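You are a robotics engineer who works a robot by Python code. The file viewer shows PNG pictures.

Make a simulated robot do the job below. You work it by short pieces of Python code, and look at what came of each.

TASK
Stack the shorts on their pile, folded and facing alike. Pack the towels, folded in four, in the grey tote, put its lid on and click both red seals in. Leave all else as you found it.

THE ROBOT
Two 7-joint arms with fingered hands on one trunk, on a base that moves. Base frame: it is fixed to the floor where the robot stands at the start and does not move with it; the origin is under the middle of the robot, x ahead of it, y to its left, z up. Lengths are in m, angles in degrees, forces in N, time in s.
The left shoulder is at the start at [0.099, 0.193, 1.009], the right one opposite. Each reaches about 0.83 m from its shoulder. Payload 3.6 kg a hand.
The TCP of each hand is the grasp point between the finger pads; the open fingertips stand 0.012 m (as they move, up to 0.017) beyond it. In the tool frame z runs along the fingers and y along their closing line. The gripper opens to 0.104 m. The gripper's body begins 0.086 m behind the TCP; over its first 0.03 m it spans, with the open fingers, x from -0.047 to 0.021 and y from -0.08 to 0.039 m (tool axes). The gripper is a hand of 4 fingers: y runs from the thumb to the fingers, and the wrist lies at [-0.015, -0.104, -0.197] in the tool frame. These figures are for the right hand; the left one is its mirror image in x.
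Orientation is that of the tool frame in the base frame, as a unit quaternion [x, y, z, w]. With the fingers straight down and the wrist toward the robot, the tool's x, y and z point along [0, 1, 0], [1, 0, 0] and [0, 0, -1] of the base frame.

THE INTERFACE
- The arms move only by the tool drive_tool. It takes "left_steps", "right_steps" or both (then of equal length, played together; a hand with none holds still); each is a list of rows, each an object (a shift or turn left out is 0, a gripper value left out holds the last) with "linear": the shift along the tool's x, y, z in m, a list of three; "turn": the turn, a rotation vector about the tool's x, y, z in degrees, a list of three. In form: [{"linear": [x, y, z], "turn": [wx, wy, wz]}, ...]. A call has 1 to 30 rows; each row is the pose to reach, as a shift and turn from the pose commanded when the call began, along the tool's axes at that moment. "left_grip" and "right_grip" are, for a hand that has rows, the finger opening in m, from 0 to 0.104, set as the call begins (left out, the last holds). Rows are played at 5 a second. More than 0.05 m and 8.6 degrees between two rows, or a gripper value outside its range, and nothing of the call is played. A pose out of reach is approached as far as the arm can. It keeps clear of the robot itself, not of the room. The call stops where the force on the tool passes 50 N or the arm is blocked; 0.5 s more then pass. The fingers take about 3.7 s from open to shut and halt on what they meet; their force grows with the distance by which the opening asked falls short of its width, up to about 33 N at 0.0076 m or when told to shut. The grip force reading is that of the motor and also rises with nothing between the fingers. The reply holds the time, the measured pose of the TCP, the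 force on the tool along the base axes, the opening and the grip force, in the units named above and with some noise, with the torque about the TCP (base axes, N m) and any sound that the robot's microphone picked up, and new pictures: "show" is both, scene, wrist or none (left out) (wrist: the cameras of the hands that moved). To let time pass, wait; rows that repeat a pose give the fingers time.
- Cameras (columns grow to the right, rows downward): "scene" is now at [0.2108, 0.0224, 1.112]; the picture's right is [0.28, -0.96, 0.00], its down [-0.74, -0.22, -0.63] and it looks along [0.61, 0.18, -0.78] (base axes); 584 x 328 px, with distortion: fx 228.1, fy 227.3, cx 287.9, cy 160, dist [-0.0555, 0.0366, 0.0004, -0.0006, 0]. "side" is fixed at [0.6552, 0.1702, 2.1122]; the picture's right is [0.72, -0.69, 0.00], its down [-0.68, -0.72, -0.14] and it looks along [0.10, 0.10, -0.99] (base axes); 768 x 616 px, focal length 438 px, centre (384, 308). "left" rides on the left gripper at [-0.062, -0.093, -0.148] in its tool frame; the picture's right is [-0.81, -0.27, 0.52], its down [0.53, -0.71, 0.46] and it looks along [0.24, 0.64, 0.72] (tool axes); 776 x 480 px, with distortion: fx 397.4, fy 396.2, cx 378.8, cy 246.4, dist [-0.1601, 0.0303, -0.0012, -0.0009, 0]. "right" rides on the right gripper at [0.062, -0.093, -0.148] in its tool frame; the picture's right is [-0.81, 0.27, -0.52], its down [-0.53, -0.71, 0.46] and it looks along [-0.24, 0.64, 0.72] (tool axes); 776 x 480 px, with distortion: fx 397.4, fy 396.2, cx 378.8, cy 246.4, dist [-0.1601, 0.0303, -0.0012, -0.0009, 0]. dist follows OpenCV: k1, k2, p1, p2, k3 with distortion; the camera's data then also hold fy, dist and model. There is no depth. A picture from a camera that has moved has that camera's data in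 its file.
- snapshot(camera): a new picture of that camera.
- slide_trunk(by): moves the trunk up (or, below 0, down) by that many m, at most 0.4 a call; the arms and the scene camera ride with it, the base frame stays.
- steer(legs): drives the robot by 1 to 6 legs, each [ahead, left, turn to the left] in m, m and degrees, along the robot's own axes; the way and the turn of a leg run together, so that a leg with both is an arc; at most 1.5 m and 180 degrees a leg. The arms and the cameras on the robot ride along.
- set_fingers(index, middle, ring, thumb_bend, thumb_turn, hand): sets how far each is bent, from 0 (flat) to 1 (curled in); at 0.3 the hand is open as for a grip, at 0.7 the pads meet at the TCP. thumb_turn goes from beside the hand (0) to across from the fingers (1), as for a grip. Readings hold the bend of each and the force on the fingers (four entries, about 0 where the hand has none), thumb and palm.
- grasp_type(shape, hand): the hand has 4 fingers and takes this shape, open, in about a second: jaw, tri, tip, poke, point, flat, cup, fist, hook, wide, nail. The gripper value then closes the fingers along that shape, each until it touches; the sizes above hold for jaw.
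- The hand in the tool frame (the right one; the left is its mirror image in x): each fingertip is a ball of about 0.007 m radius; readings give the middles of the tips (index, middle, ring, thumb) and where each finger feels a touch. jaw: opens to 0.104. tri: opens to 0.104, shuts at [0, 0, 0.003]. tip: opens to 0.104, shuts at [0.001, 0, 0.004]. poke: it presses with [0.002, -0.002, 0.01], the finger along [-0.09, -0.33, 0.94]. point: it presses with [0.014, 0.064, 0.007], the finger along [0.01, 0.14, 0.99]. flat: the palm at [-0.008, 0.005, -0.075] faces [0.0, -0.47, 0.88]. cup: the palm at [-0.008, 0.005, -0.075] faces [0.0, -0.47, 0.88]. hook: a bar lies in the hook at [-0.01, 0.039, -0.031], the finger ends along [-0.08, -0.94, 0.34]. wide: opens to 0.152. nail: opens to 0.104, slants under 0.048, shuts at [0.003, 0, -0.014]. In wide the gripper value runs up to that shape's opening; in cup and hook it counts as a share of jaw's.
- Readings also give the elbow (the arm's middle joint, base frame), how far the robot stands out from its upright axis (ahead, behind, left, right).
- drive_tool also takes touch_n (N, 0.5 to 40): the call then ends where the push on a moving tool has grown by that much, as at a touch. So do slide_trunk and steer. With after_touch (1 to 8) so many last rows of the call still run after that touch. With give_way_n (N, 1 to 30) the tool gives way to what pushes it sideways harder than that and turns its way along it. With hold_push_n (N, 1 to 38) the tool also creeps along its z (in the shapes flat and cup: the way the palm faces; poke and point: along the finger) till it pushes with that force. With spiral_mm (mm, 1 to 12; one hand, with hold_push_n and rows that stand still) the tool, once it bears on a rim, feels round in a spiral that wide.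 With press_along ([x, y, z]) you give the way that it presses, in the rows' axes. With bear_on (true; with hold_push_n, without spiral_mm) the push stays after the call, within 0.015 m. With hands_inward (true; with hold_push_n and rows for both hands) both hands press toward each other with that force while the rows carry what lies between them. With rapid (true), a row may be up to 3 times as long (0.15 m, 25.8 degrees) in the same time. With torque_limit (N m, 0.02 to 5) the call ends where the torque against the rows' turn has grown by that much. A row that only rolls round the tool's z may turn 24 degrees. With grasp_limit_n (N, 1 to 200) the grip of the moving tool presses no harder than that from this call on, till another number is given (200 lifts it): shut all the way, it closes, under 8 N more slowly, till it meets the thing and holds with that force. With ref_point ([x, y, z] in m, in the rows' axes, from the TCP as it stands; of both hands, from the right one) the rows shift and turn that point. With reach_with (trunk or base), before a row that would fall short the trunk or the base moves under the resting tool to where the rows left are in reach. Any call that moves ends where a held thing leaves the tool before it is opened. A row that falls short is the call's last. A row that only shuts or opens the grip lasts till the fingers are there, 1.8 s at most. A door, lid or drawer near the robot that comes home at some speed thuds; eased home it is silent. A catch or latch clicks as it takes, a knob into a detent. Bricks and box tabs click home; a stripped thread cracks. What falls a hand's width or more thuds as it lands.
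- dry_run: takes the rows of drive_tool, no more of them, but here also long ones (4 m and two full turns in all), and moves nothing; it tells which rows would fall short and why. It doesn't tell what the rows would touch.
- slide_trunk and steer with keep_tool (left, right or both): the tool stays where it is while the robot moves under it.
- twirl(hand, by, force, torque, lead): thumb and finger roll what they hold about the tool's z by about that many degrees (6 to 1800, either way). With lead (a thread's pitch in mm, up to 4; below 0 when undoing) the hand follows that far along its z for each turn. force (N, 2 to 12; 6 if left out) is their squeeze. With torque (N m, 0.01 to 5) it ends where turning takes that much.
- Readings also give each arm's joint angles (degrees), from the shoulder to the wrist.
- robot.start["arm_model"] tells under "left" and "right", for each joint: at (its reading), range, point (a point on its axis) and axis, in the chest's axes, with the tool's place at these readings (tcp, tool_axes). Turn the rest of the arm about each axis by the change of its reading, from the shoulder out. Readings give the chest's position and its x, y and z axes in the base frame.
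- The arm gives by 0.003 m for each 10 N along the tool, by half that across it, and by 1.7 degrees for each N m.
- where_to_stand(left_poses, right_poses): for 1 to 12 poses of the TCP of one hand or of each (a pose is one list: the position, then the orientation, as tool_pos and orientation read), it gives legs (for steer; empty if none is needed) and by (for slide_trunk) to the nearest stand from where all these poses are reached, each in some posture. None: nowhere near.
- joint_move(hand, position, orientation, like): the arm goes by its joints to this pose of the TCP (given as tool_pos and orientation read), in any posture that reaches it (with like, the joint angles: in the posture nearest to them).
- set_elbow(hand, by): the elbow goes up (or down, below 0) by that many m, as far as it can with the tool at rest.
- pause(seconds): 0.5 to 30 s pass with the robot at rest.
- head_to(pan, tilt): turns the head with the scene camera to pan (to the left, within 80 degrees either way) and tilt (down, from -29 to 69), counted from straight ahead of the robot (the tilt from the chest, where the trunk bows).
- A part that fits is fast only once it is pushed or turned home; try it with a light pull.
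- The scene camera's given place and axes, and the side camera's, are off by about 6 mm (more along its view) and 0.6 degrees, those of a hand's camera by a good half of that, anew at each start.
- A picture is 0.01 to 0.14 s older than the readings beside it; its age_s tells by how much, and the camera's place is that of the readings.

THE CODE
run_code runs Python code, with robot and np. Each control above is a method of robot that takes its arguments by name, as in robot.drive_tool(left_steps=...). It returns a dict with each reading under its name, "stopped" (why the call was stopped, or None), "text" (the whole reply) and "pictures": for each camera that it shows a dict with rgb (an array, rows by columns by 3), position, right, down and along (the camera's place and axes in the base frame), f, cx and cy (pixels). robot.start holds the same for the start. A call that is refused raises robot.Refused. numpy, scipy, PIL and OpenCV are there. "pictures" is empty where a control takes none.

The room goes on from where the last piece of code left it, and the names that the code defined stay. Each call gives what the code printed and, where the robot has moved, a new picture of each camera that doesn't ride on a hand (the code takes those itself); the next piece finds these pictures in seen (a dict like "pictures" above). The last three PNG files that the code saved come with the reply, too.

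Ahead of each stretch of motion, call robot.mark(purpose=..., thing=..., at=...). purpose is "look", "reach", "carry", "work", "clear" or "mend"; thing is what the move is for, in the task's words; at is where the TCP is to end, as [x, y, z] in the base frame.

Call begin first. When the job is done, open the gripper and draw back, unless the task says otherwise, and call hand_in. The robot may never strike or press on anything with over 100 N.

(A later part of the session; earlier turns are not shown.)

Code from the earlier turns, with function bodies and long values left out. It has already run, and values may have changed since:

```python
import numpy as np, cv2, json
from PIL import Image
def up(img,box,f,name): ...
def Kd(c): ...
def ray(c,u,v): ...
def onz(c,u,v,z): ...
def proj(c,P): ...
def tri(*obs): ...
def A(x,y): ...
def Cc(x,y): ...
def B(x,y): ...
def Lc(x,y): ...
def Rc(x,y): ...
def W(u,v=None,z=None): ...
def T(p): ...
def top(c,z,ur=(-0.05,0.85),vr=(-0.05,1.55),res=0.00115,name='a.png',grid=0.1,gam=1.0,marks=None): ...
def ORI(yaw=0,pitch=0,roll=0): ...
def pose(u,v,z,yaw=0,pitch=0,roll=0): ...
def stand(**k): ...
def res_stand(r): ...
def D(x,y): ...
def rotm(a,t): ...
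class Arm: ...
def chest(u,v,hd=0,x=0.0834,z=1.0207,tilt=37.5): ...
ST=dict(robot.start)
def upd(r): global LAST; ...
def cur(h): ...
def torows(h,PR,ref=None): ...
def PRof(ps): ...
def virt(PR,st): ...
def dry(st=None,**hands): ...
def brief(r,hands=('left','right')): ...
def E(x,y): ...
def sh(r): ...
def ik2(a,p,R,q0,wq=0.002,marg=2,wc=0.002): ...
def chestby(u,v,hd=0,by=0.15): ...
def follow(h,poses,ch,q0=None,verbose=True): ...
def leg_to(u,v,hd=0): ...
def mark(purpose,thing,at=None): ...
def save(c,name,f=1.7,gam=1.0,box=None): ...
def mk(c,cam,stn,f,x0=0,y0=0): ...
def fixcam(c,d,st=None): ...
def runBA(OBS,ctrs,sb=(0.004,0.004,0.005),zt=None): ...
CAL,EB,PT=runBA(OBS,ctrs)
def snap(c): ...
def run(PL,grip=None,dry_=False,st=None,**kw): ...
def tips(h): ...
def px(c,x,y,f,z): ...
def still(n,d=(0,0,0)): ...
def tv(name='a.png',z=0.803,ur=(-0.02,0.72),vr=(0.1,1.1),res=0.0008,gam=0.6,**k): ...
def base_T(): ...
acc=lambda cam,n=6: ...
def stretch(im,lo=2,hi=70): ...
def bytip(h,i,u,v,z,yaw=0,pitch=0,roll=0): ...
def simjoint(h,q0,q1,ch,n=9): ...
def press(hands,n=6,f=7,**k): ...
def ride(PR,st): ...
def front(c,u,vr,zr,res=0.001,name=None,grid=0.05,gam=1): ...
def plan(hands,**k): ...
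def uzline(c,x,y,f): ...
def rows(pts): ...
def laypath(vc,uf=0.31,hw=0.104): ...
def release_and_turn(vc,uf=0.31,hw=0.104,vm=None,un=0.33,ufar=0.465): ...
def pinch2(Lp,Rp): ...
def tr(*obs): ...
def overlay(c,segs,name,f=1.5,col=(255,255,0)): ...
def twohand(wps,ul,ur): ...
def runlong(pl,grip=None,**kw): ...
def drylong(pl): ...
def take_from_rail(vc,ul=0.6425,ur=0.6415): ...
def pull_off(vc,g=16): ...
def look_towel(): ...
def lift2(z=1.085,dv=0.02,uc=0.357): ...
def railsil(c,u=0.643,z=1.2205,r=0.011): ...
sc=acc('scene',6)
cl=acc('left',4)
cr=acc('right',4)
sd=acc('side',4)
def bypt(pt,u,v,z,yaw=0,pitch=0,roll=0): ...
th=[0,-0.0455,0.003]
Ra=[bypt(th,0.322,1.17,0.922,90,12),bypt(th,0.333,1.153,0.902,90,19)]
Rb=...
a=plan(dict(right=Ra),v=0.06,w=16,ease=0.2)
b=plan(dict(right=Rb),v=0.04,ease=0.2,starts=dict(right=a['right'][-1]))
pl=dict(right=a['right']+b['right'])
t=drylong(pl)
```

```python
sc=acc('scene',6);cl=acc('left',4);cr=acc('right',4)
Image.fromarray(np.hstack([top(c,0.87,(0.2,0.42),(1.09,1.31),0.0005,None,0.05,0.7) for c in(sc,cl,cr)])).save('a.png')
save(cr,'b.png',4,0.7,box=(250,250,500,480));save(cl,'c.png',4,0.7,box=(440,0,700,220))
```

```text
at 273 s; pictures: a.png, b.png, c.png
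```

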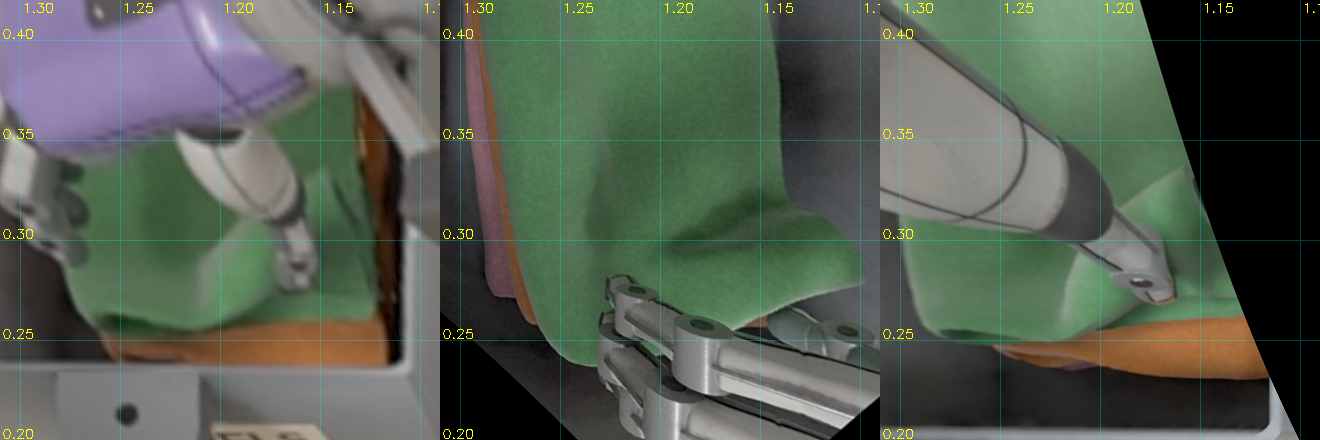

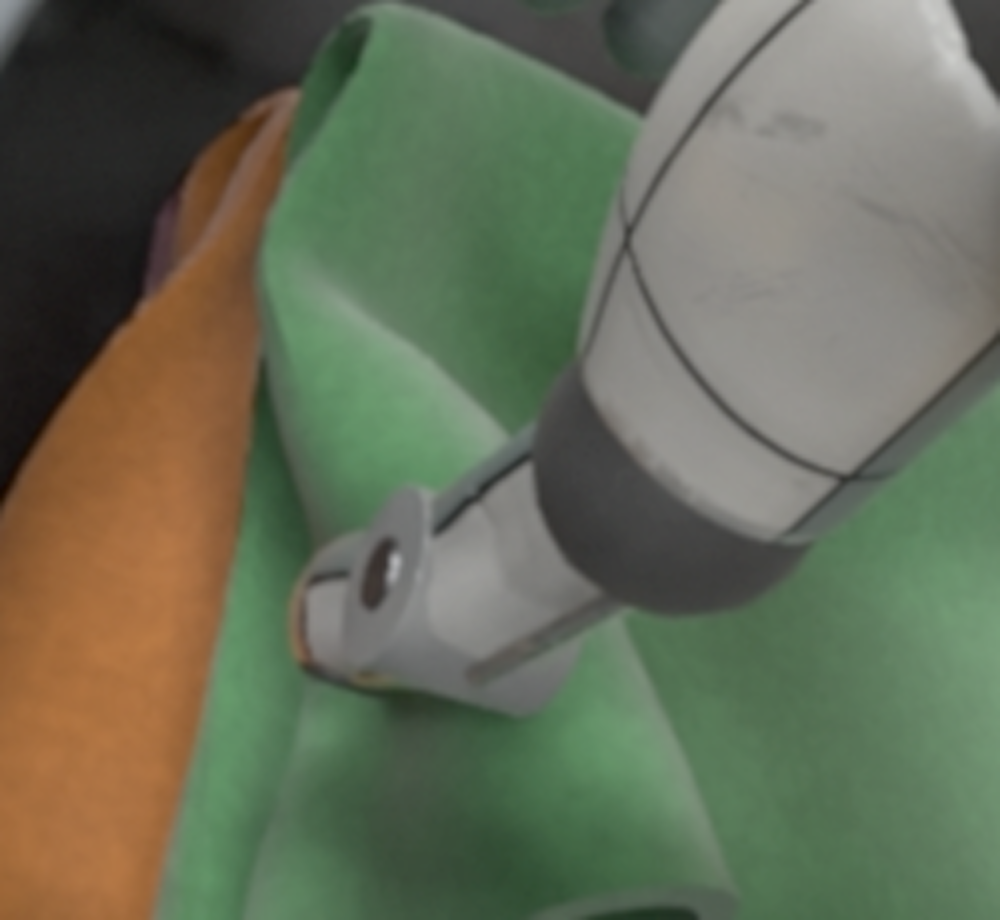

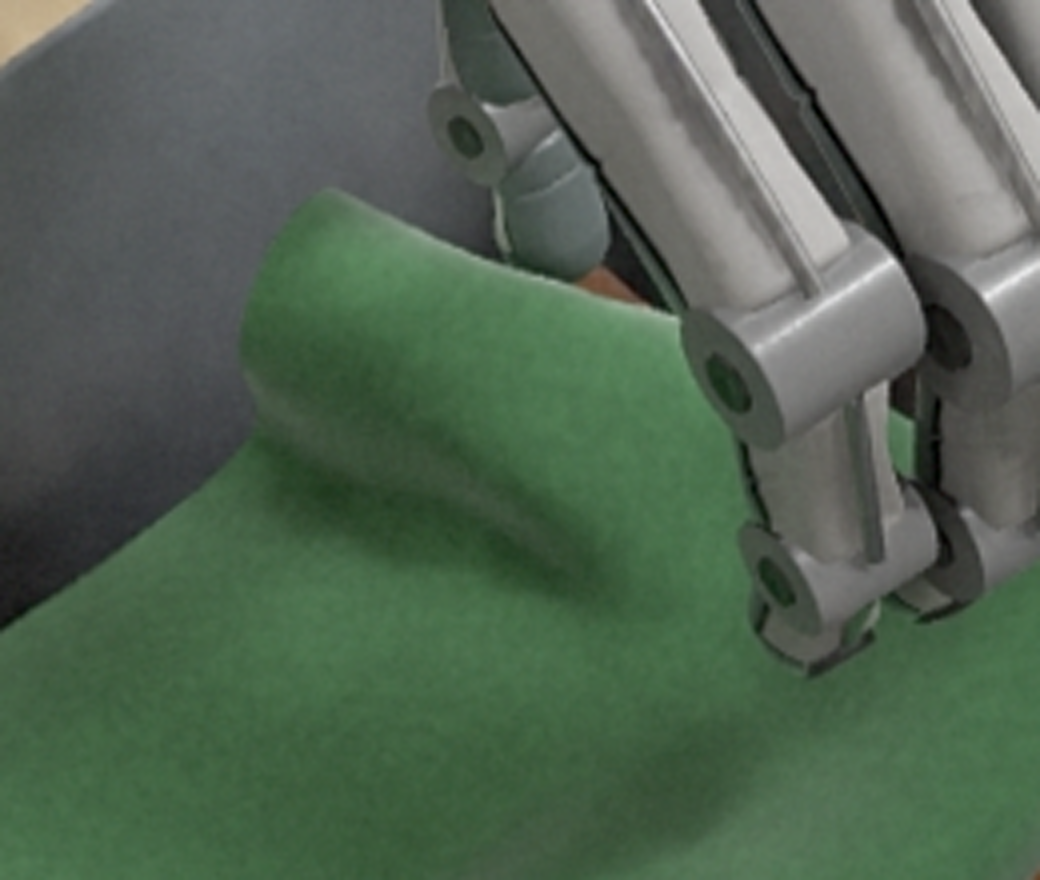

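```python
print('apex R end',tr((cl,330,188,4,440,0),(cr,735,895,4,250,250)))
P=T(np.array(sc['position']));Q=np.array([0.336,1.1465,0.87])
for z in (0.885,0.895,0.905): print((P+(Q-P)*(z-P[2])/(Q[2]-P[2])).round(4))
# crest seen from left cam and right cam at several heights
for z in (0.885,0.895,0.905):
    print(z,'L',[T(onz(cl,440+x/4,y/4,z)).round(3)[:2].tolist() for x,y in((330,188),(500,262),(680,322))],'R',[T(onz(cr,250+x/4,250+y/4,z)).round(3)[:2].tolist() for x,y in((735,895),(630,630),(500,430),(300,270))])
for z in (0.86,0.87): print('edge',z,[T(onz(cr,250+x/4,250+y/4,z)).round(3)[:2].tolist() for x,y in((250,900),(305,700),(300,500),(265,300),(165,900),(235,560))])
save(sc,'a.png',9,0.7,box=(140,135,250,220))
```

```text
apex R end (array([0.2987, 1.1343, 0.9114]), [0.0038, 0.0038])
[0.3246 1.1412 0.885 ]
[0.317  1.1377 0.895 ]
[0.3094 1.1341 0.905 ]
0.885 L [[0.285, 1.113], [0.275, 1.147], [0.263, 1.175]] R [[0.325, 1.149], [0.307, 1.177], [0.284, 1.197], [0.252, 1.204]]
0.895 L [[0.289, 1.123], [0.28, 1.155], [0.269, 1.181]] R [[0.316, 1.143], [0.3, 1.169], [0.279, 1.187], [0.249, 1.194]]
0.905 L [[0.294, 1.132], [0.285, 1.162], [0.274, 1.188]] R [[0.308, 1.136], [0.293, 1.161], [0.273, 1.178], [0.245, 1.184]]
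edge 0.86 [[0.276, 1.138], [0.277, 1.165], [0.27, 1.192], [0.256, 1.221], [0.267, 1.135], [0.263, 1.178]]
edge 0.87 [[0.272, 1.134], [0.273, 1.158], [0.266, 1.184], [0.253, 1.211], [0.263, 1.13], [0.26, 1.171]]
at 273 s; pictures: a.png
```

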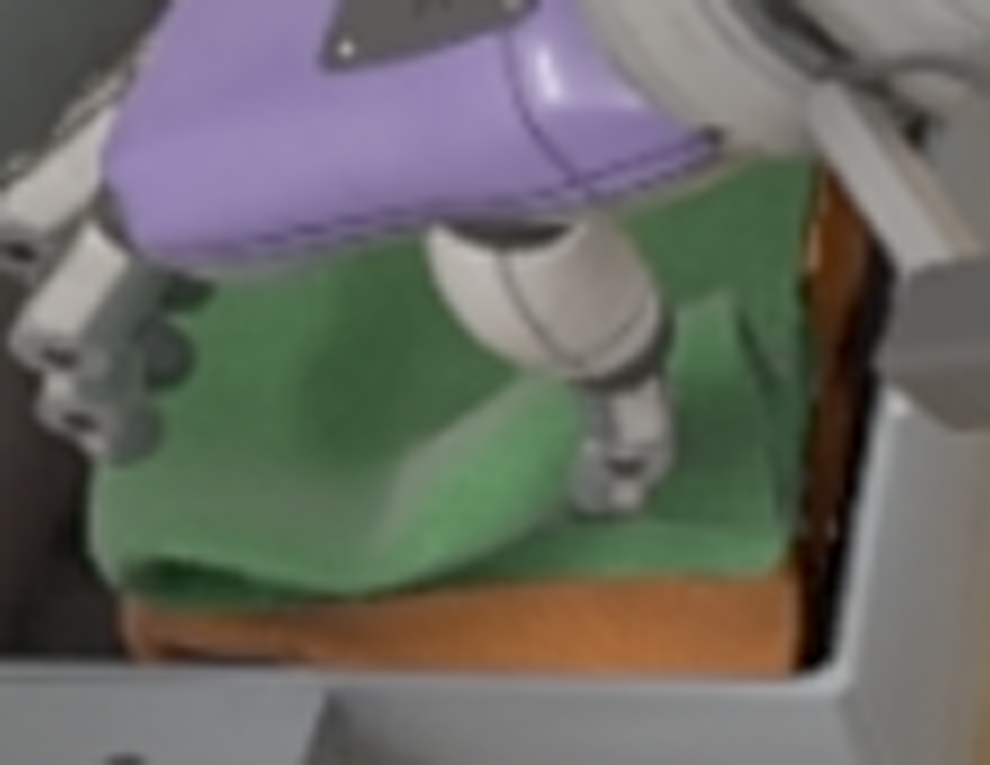

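```python
sd=acc('side',8)
Image.fromarray(np.hstack([top(sd,z,(0.2,0.55),(1.08,1.35),0.0005,None,0.05,0.6) for z in(0.865,0.85)])).save('a.png')
save(sd,'b.png',9,0.6,box=(215,70,335,180))
```

```text
at 273 s; pictures: a.png, b.png
```

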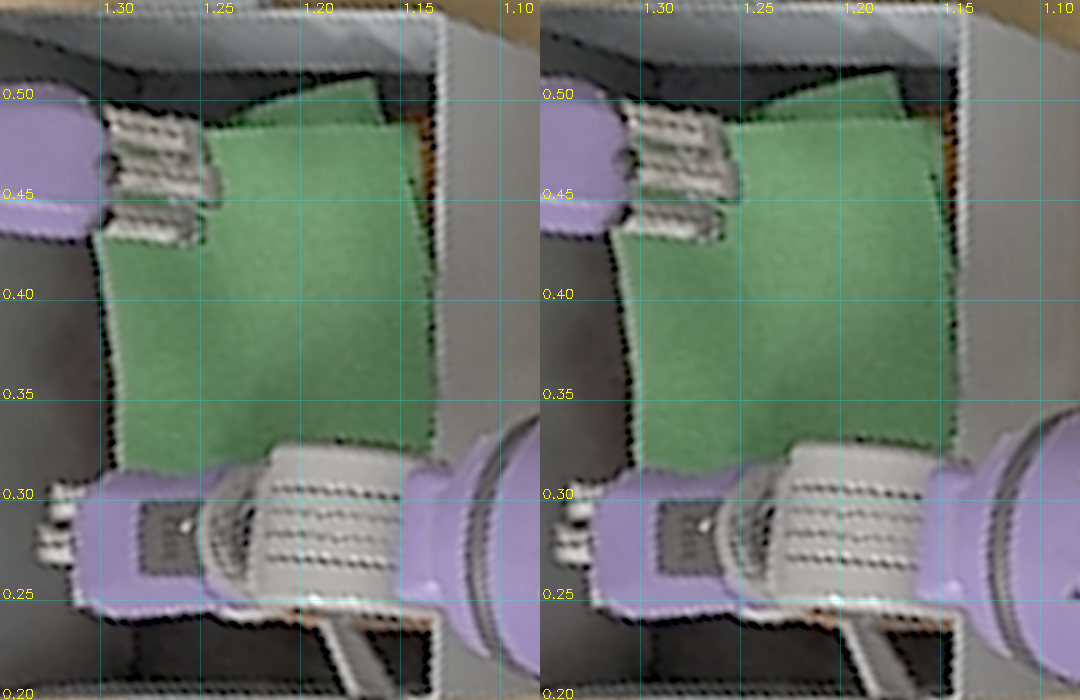

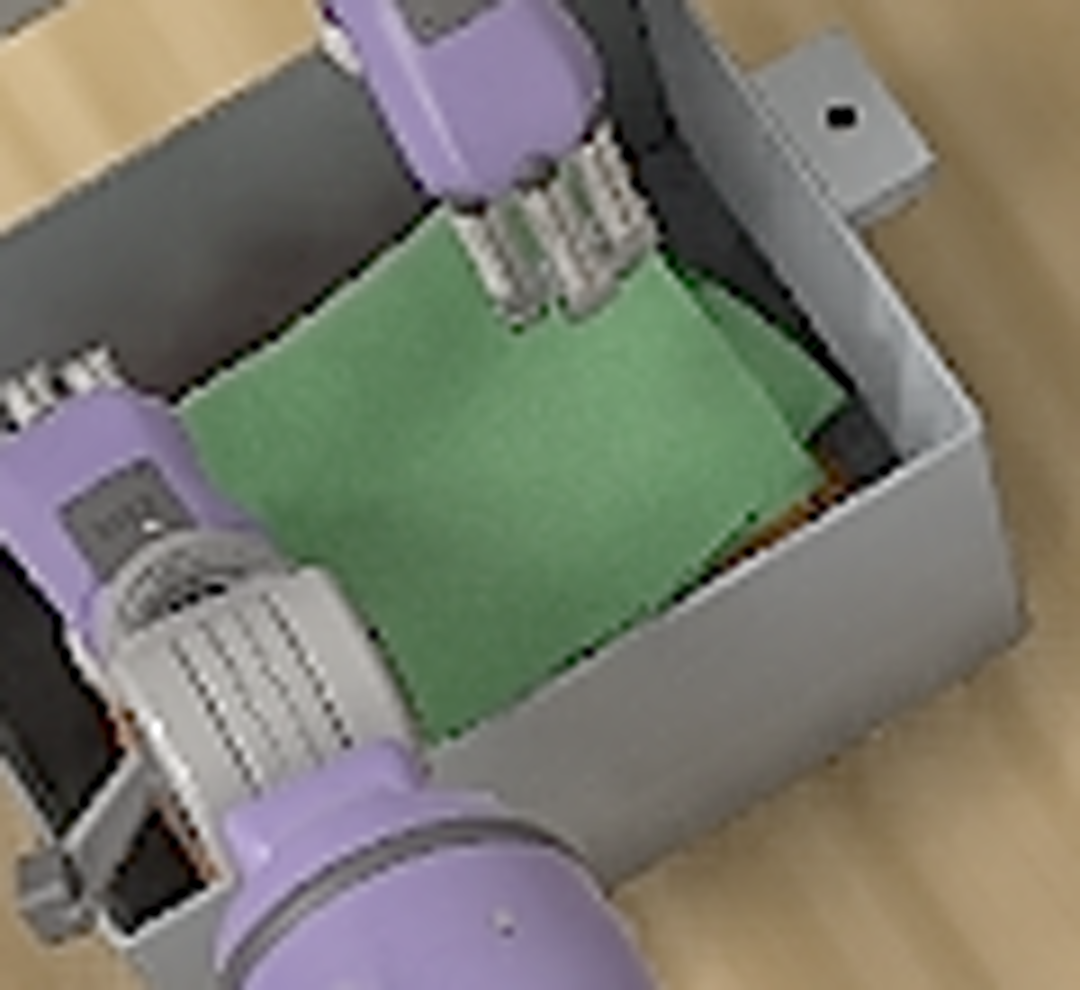

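```python
Rb=[bypt(th,0.285,1.151,0.893,90,19),bypt(th,0.289,1.150,0.875,90,20),bypt(th,0.284,1.149,0.862,90,20),bypt(th,0.262,1.148,0.857,90,20),bypt(th,0.243,1.147,0.854,90,20),bypt(th,0.243,1.15,0.875,90,19),bypt(th,0.25,1.156,0.905,90,16)]
pl=plan(dict(right=Rb),v=0.04,ease=0.2);t=drylong(pl);print(len(pl['right']),t)
if t.startswith('every'):
    mark('mend','towels',Rb[-1])
    r=runlong(pl);print(tips('right'))
    save(snap('left'),'a.png',1.3,0.8);save(snap('right'),'b.png',1.3,0.8);save(snap('scene'),'c.png',4,box=(60,60,280,260))
```

```text
20 every row is in reach
t 277.3 stopped: None
right T [0.2505 1.1992 0.9205] F [ 0.7  0.9 -0.1] w 0.0747 gf 0.1 q [103, 16, -85, 107, 76, -41, -2] ff [0.1, 0.0, 0.0, 0.0, 0.0, 0.1]
    right joints allow a turn about the tool's z of: [160.0, -170.0]
[[0.2443 1.2422 0.9285]
 [0.2617 1.243  0.9285]
 [0.2788 1.2427 0.9323]
 [0.2507 1.1558 0.9053]]
at 277 s; pictures: scene, side, a.png, b.png, c.png
```

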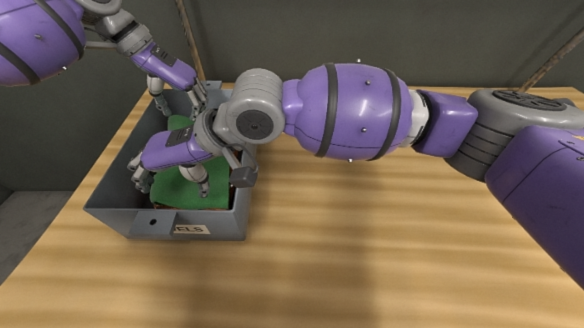

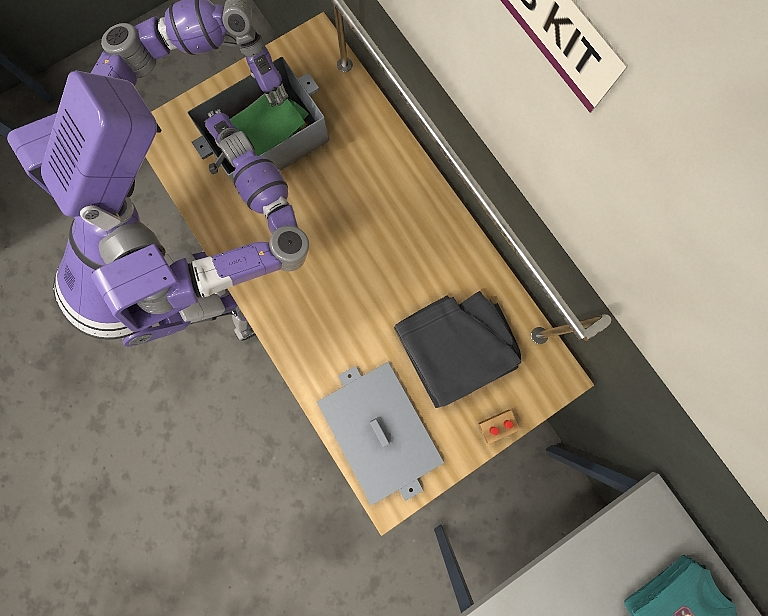

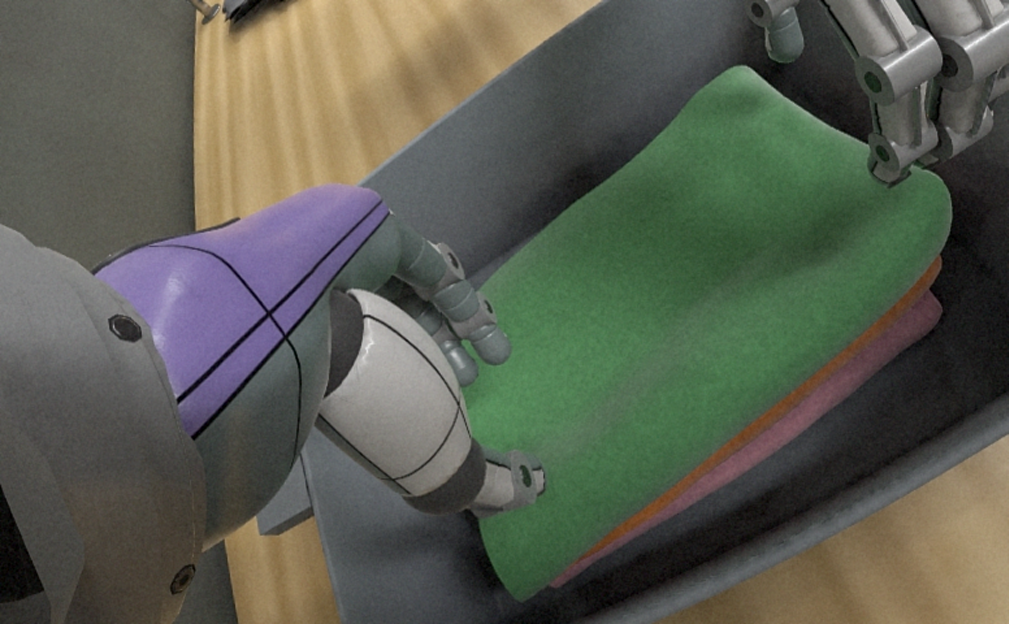

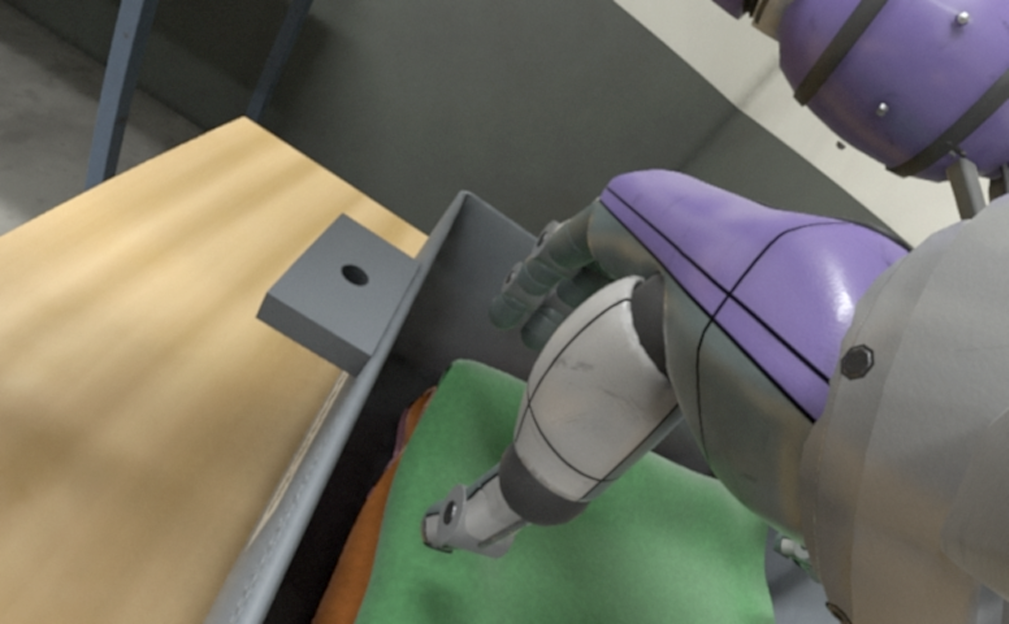

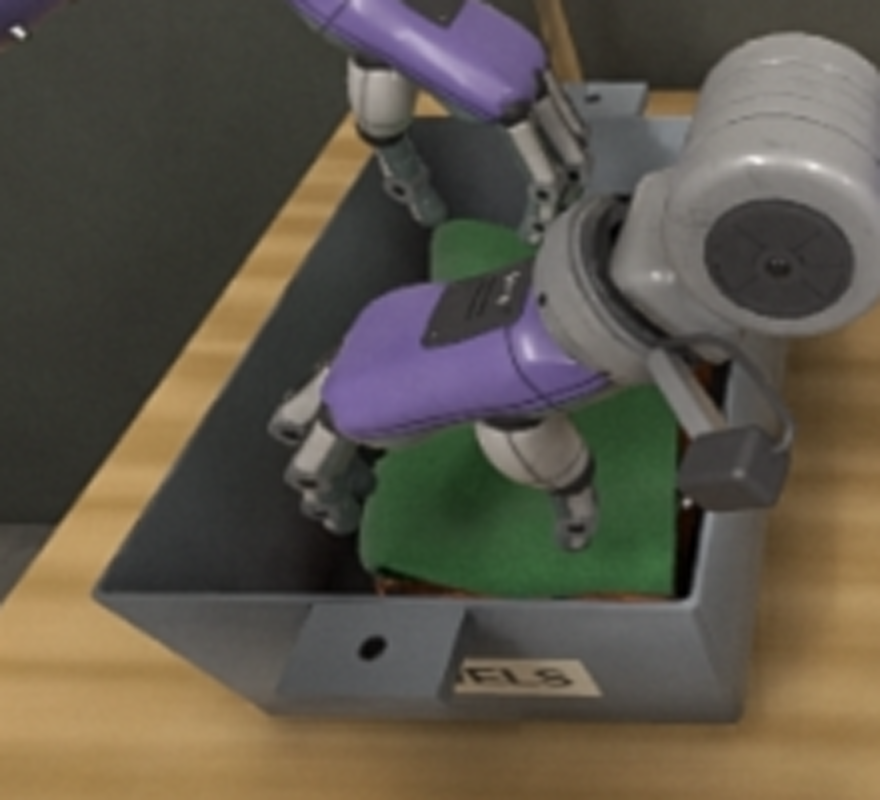

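```python
print([l for l in ST['text'].split('\n') if l.startswith('stands') or l.startswith('trunk') or l.startswith('chest')] if 'text' in ST else ST.keys())
S2=(-0.23,0.33,0)
b=base_T();du,dv=b[0]-S2[0],b[1]-S2[1]
Lp=[(0.436,1.235,0.985,-86,-4),(0.43,1.18,1.02,-60,0),(0.36,1.05,1.02,-25,4),(0.165+du,0.245+dv,1.0,-5,5)]
Rp=[(0.27,1.185,0.985,86,12),(0.33,1.04,1.02,68,8),(0.44,0.87,1.02,52,4),(0.45+du,0.07+dv,1.0,45,0)]
pl=plan(dict(left=Lp,right=Rp),v=0.2,w=38);print(len(pl['left']),drylong(pl))
print(dry(S2,left=[(0.165,0.245,1.0,-5,5),(0.156,0.245,0.9,-5,0),(0.156,0.245,0.824,-5,0)],right=[(0.45,0.07,1.0,45,0),(0.471,0.06,0.9,45,0),(0.471,0.06,0.84,45,0)])['text'])
ch=chestby(*S2)
o=follow('left',[(x[0]-du,x[1]-dv)+x[2:] for x in Lp]+[(0.156,0.245,0.9,-5,0),(0.156,0.245,0.824,-5,0),(0.156,0.245,0.9,-5,0),(0.22,0.3,0.98,-30,0),(0.27,0.34,1.01,-60,0),(0.28,0.35,1.01,-90,0)],ch)
o=follow('right',[(x[0]-du,x[1]-dv)+x[2:] for x in Rp]+[(0.471,0.06,0.9,45,0),(0.471,0.06,0.84,45,0)],ch)
```

```text
['trunk travel left (down, up): [-0.386, 0.15]', 'stands out: [0.63, 0.26, 0.46, 0.3]', 'chest position: [0.4333, 0.8539, 1.1622]', 'chest axes: [[0.858, -0.1548, -0.4898], [0.1775, 0.9841, 0.0], [0.482, -0.0869, 0.8719]]']
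18 every row is in reach
every row is in reach
left fingertips at the last pose, as now bent (base frame): [[0.768, 0.698, 0.822], [0.772, 0.715, 0.821], [0.776, 0.732, 0.825], [0.717, 0.718, 0.822]]
right fingertips at the last pose, as now bent (base frame): [[1.052, 0.503, 0.837], [1.062, 0.489, 0.837], [1.072, 0.476, 0.841], [0.982, 0.447, 0.837]]
l [0.34, 0.555, 0.985, -86.0, -4.0] err 0.000 0.0 [113, 47, -71, 71, 110, -86, -61] elbow [0.08 0.73 1.13] sw 0.522
l [0.334, 0.5, 1.02, -60.0, 0.0] err 0.000 0.0 [114, 51, -70, 91, 100, -71, -22] elbow [0.06 0.75 1.14] sw 0.462
l [0.264, 0.37, 1.02, -25.0, 4.0] err 0.000 0.0 [112, 40, -70, 123, 60, -82, 55] elbow [0.1  0.7  1.13] sw 0.337
l [0.165, 0.245, 1.0, -5.0, 5.0] err 0.000 0.0 [129, 8, -90, 126, 59, -101, 110] elbow [0.15 0.54 1.2 ] sw 0.325
l [0.156, 0.245, 0.9, -5.0, 0.0] err 0.000 0.0 [123, 7, -104, 124, 51, -93, 116] elbow [0.16 0.53 1.16] sw 0.334
l [0.156, 0.245, 0.824, -5.0, 0.0] err 0.000 0.0 [114, 5, -112, 119, 40, -89, 118] elbow [0.15 0.52 1.11] sw 0.354
l [0.156, 0.245, 0.9, -5.0, 0.0] err 0.000 0.0 [124, 6, -105, 124, 52, -91, 117] elbow [0.16 0.53 1.17] sw 0.334
l [0.22, 0.3, 0.98, -30.0, 0.0] err 0.000 0.0 [130, 30, -96, 124, 62, -69, 71] elbow [0.12 0.65 1.2 ] sw 0.334
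l [0.27, 0.34, 1.01, -60.0, 0.0] err 0.000 0.0 [123, 39, -84, 108, 88, -60, 11] elbow [0.1  0.7  1.17] sw 0.400
l [0.28, 0.35, 1.01, -90.0, 0.0] err 0.000 0.0 [116, 34, -75, 92, 107, -72, -34] elbow [0.12 0.67 1.14] sw 0.460
r [0.174, 0.505, 0.985, 86.0, 12.0] err 0.000 0.0 [111, 17, -81, 107, 81, -50, 5] elbow [0.15 0.08 1.12] sw 0.404
r [0.234, 0.36, 1.02, 68.0, 8.0] err 0.000 0.0 [116, 38, -76, 115, 85, -57, 10] elbow [ 0.11 -0.03  1.14] sw 0.371
r [0.344, 0.19, 1.02, 52.0, 4.0] err 0.000 0.0 [115, 51, -73, 96, 94, -63, -8] elbow [ 0.06 -0.09  1.14] sw 0.446
r [0.45, 0.07, 1.0, 45.0, 0.0] err 0.000 0.0 [116, 39, -71, 51, 99, -71, -36] elbow [ 0.1  -0.04  1.15] sw 0.566
r [0.471, 0.06, 0.9, 45.0, 0.0] err 0.000 0.0 [108, 32, -69, 35, 100, -64, -50] elbow [ 0.12 -0.    1.11] sw 0.590
r [0.471, 0.06, 0.84, 45.0, 0.0] err 0.000 0.0 [103, 27, -67, 25, 101, -61, -59] elbow [0.13 0.02 1.08] sw 0.598
at 277 s; pictures: scene, side
```

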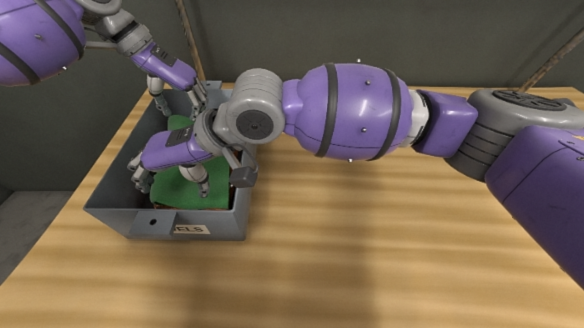

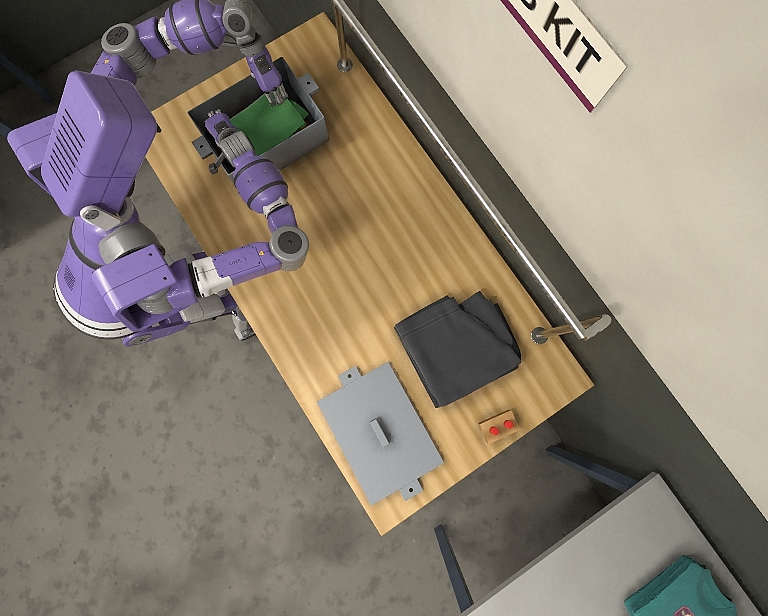

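```python
S2=(-0.225,0.34,0)
b=base_T();du,dv=b[0]-S2[0],b[1]-S2[1]
print([ (j['range']) for j in robot.start['arm_model']['left']['joints']] if 'joints' in robot.start['arm_model']['left'] else robot.start['arm_model']['left'].keys())
Lp=[(0.436,1.235,0.985,-86,-4),(0.425,1.18,1.015,-60,0),(0.35,1.05,1.015,-27,3),(0.17+du,0.25+dv,0.985,-7,3)]
Rp=[(0.27,1.185,0.985,86,12),(0.33,1.04,1.015,74,8),(0.43,0.87,1.015,64,4),(0.415+du,0.08+dv,0.985,60,0)]
pl=plan(dict(left=Lp,right=Rp),v=0.18,w=36);t=drylong(pl);print(len(pl['left']),t)
t2=sh(dry(S2,left=[(0.17,0.25,0.985,-7,3),(0.156,0.245,0.9,-5,0),(0.156,0.245,0.824,-5,0)],right=[(0.415,0.08,0.985,60,0),(0.426,0.068,0.9,60,0),(0.426,0.068,0.84,60,0)]));print(t2)
if t.startswith('every') and t2.startswith('every'):
    mark('clear','towels',Lp[-1])
    r=runlong(pl,grip=dict(left=0.05,right=0.045))
    CT={k:acc(k,6) for k in('scene','side')}
    top(CT['side'],0.928,(0.1,0.62),(1.03,1.4),0.0005,'a.png',0.05,0.7)
    if not r['stopped']:
        mark('reach','lid',(0.17,0.25,0.985))
        r=upd(robot.steer(legs=[leg_to(*S2)]));brief(r);print(base_T())
        save(snap('left'),'b.png',1.3,0.8);save(snap('right'),'c.png',1.3,0.8)
```

```text
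dict_keys(['at', 'range', 'point', 'axis', 'slides', 'tcp', 'tool_axes'])
20 every row is in reach
every row is in reach
t 281.8 stopped: None
left T [0.2613 0.92   0.9858] F [-0.2  0.2  0.4] w 0.0495 gf 0.0 q [124, 8, -88, 125, 57, -102, 106] ff [0.0, 0.0, 0.0, 0.0, 0.0, 0.0]
right T [0.5049 0.7499 0.9861] F [0.7 0.9 0.3] w 0.0448 gf 0.2 q [114, 44, -71, 58, 106, -75, -49] ff [0.1, 0.1, 0.0, 0.0, 0.0, 0.1]
    left joints allow a turn about the tool's z of: [250.0, -80.0] | right joints allow a turn about the tool's z of: [170.0, -20.0]
t 287.9 stopped: None
left T [0.1728 0.2547 0.9857] F [-0.3 -0.2  0.1] w 0.0495 gf 0.0 q [124, 9, -88, 125, 57, -102, 106] ff [0.0, 0.1, 0.0, 0.0, 0.0, 0.1]
right T [0.418  0.087  0.9858] F [0.1 0.7 0.3] w 0.0448 gf 0.1 q [114, 44, -71, 58, 106, -75, -49] ff [0.1, 0.0, 0.0, 0.0, 0.0, 0.0]
[-0.22368525  0.34028172  0.39827228]
at 288 s; pictures: scene, side, a.png, b.png, c.png
```

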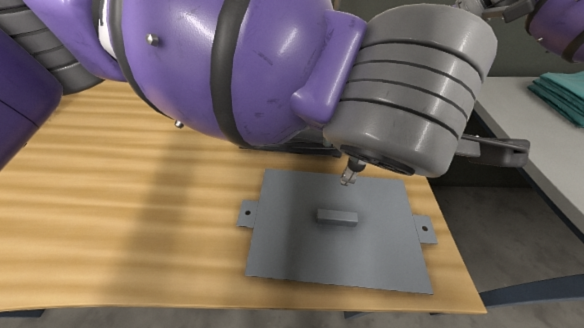

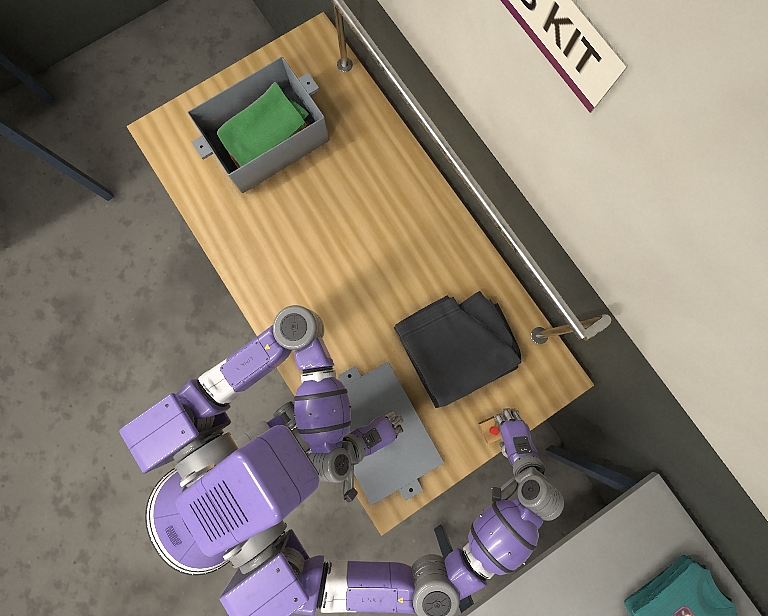

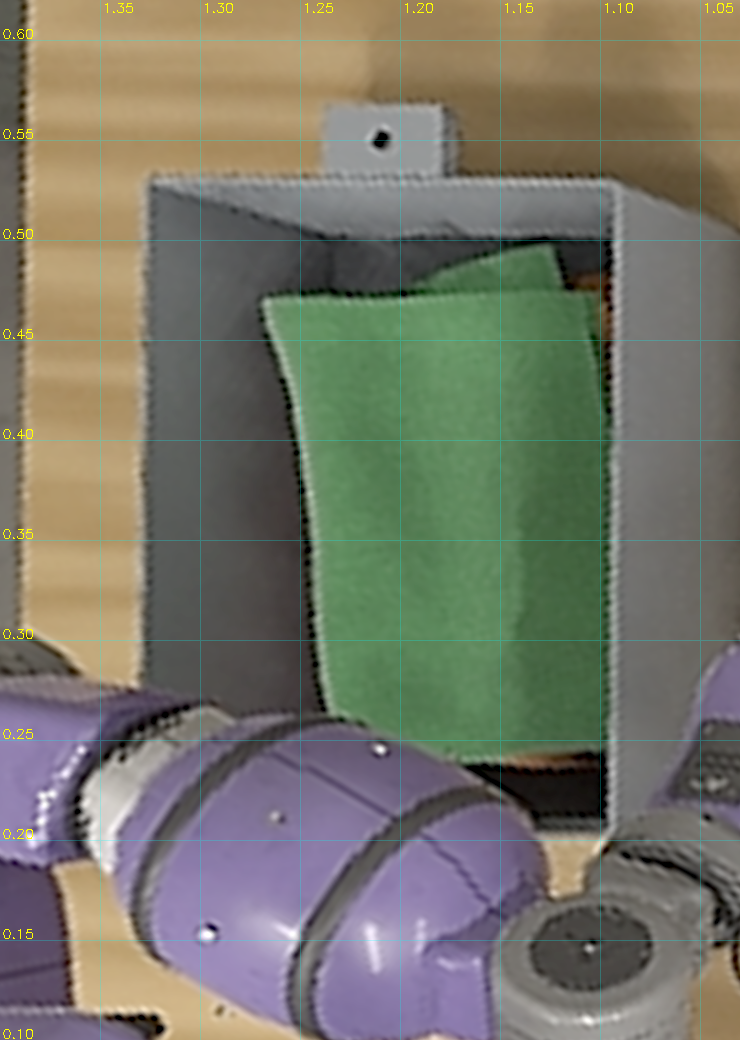

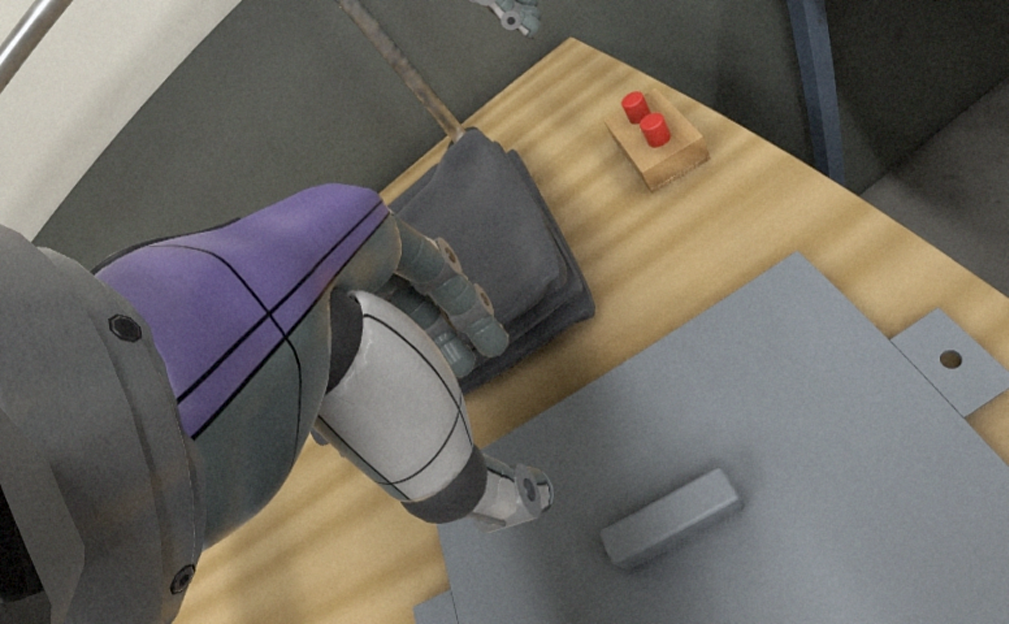

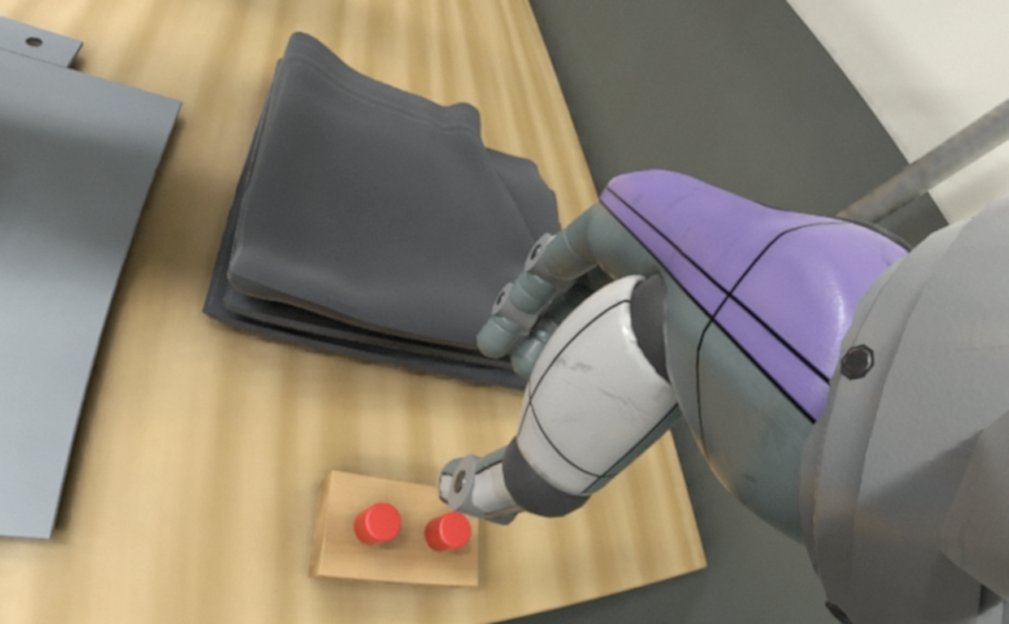

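```python
A1={k:acc(k,8) for k in('scene','side','left','right')}
save(A1['left'],'a.png',9,1.0,box=(455,55,565,155));save(A1['right'],'b.png',7,1.0,box=(230,350,380,460));save(A1['left'],'c.png',7,0.8,box=(445,345,590,455))
```

```text
at 288 s; pictures: a.png, b.png, c.png
```

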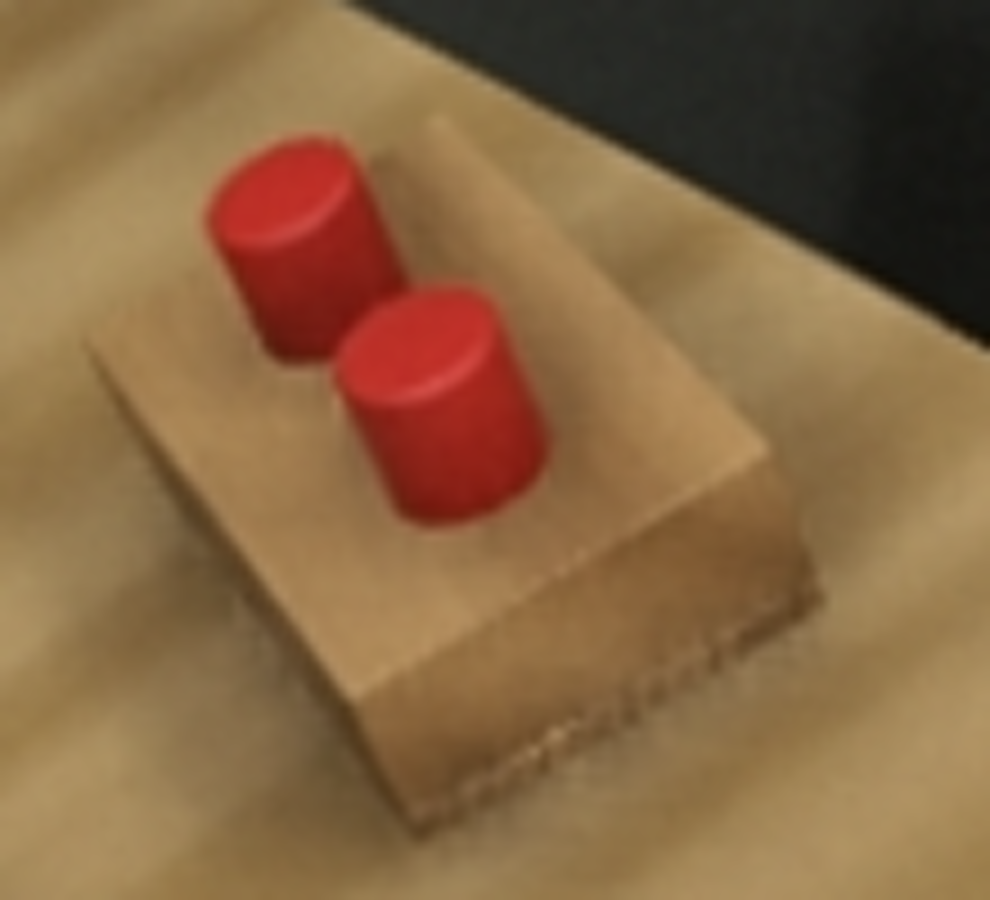

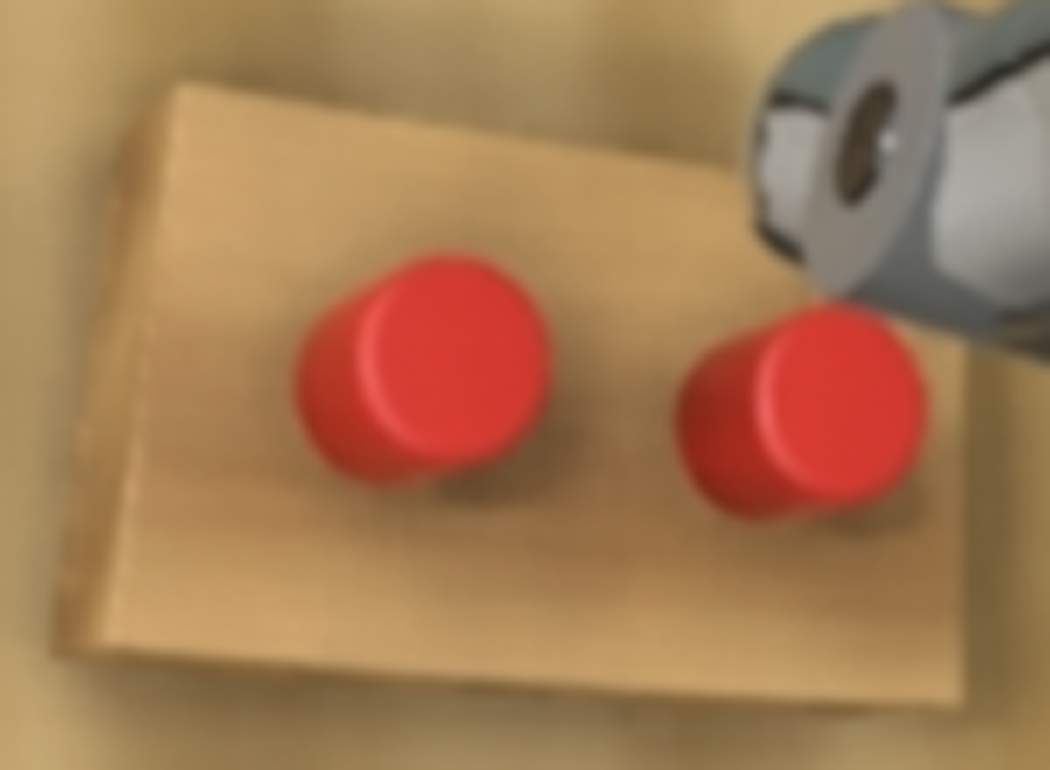

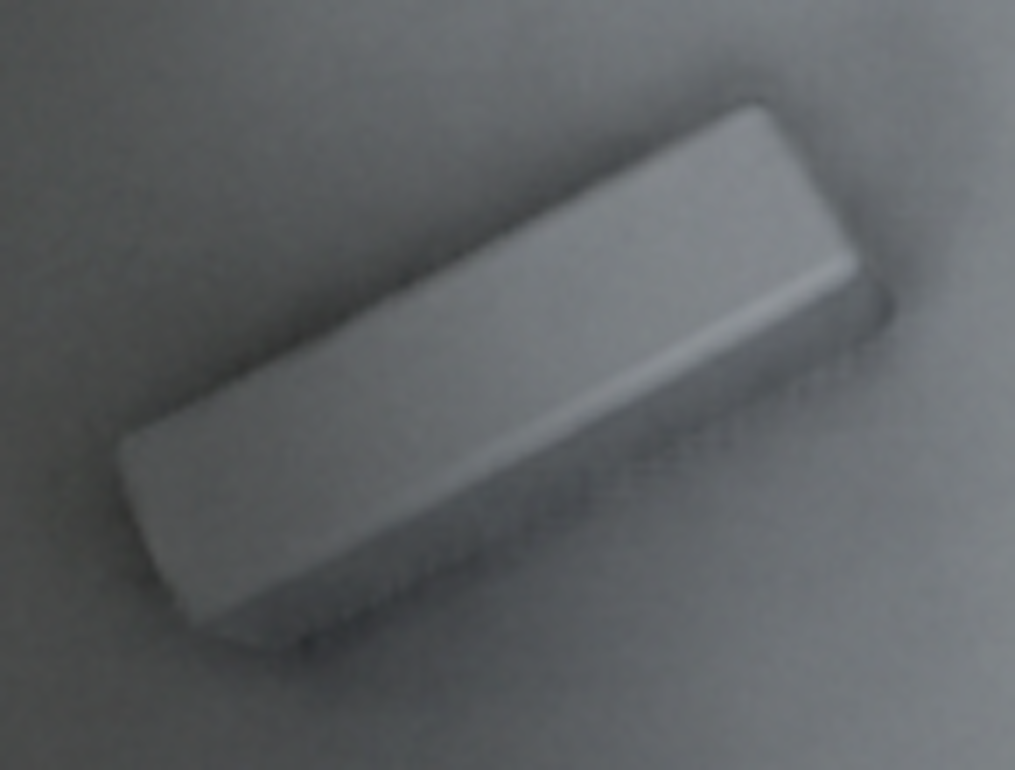

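```python
cl,cr,sc,sd=A1['left'],A1['right'],A1['scene'],A1['side']
a=lambda x,y:(cl,x,y,9,455,55);bb=lambda x,y:(cr,x,y,7,230,350)
print('near top',tr(a(418,345),bb(454,360)));print('far top',tr(a(283,192),bb(843,403)))
print('near bottom',tr(a(467,463),bb(388,385)));print('far bottom',tr(a(332,305),bb(760,425)))
print('block NL',tr(a(358,698),bb(180,85)),'NR',tr(a(768,448),bb(103,645)),'FR',tr(a(440,115),bb(962,705)))
print('block bottom NR',tr(a(825,603),bb(52,655)))
for z in (0.83,0.835):
    print(z,[T(onz(cl,445+(x+.5)/7-.5,345+(y+.5)/7-.5,z)).round(4)[:2].tolist() for x,y in((115,442),(760,98),(862,265),(195,628))])
print('bot',[T(onz(cl,445+(x+.5)/7-.5,345+(y+.5)/7-.5,0.8095)).round(4)[:2].tolist() for x,y in((898,315),(280,657))])
def dark(c,x,y,r=9,frac=0.5):
    g=c['rgb'].astype(float);x0,y0=int(round(x))-r,int(round(y))-r;p=g[y0:y0+2*r+1,x0:x0+2*r+1]
    bg=np.median(np.r_[p[0],p[-1],p[:,0],p[:,-1]],axis=0);d=np.linalg.norm(p-bg,axis=2);w=np.clip(d/(np.percentile(d,97)*frac)-0.5,0,1)
    yy,xx=np.mgrid[:2*r+1,:2*r+1];return x0+(w*xx).sum()/w.sum(),y0+(w*yy).sum()/w.sum()
hR_l=dark(cl,731,276,12);hR_s=dark(sc,424.5,228.5,5);hL_s=dark(sc,247.5,213,5);hL_r=dark(cr,26,32,10)
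print(hR_l,hR_s,hL_s,hL_r)
for nm,c,p in(('R left',cl,hR_l),('R scene',sc,hR_s),('L scene',sc,hL_s),('L right',cr,hL_r)): print(nm,T(onz(c,*p,0.8095)).round(4))
X,e=tri((cl,*hR_l),(sc,*hR_s));print(T(X),e);X,e=tri((cr,*hL_r),(sc,*hL_s));print(T(X),e)
save(sc,'a.png',4.5,0.8,box=(225,155,450,305));save(cl,'b.png',6,0.9,box=(600,180,776,340));save(cr,'c.png',6,0.9,box=(0,0,160,130))
print(CAL)
```

```text
near top (array([0.4257, 0.0677, 0.8472]), [0.0003, 0.0003])
far top (array([0.4706, 0.0592, 0.8471]), [0.0001, 0.0001])
near bottom (array([0.4254, 0.068 , 0.8274]), [0.0005, 0.0005])
far bottom (array([0.4699, 0.0596, 0.8276]), [0.0004, 0.0004])
block NL (array([0.4038, 0.1018, 0.8266]), [0.0001, 0.0001]) NR (array([0.3927, 0.0439, 0.8269]), [0.0009, 0.0009]) FR (array([0.4927, 0.0248, 0.8255]), [0.0006, 0.0006])
block bottom NR (array([0.3934, 0.0437, 0.7995]), [0.0005, 0.0005])
0.83 [[0.1708, 0.2825], [0.163, 0.2037], [0.1427, 0.2054], [0.1487, 0.2842]]
0.835 [[0.169, 0.2813], [0.1613, 0.2038], [0.1413, 0.2054], [0.1472, 0.2829]]
bot [[0.1417, 0.2053], [0.1469, 0.2824]]
(np.float64(731.1191394483857), np.float64(276.1165172523114)) (np.float64(424.3969362297523), np.float64(228.1178761874235)) (np.float64(247.4032677031971), np.float64(212.43994176399747)) (np.float64(25.820620318371475), np.float64(31.605955488716095))
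R left [0.1385 0.0616 0.8095]
R scene [0.139  0.0588 0.8095]
L scene [0.1711 0.425  0.8095]
L right [0.1676 0.4278 0.8095]
[0.13574701 0.06516218 0.8186    ] [0.0007, 0.0007]
[0.16930283 0.42424435 0.8127    ] [0.0003, 0.0003]
{'side': array([ 0.00243801, -0.00125324, -0.00825685,  0.0025916 , -0.00030673,
        0.00828092]), 'scene': array([-0.00217857,  0.00352209,  0.00663318,  0.00070698,  0.01084133,
       -0.00659381]), 'left': array([-0.00034452,  0.00315557, -0.00388711, -0.00275566,  0.00031209,
       -0.00199876]), 'right': array([ 0.00126019,  0.00151178, -0.00210308, -0.00348931, -0.00622907,
        0.00346212])}
at 288 s; pictures: a.png, b.png, c.png
```

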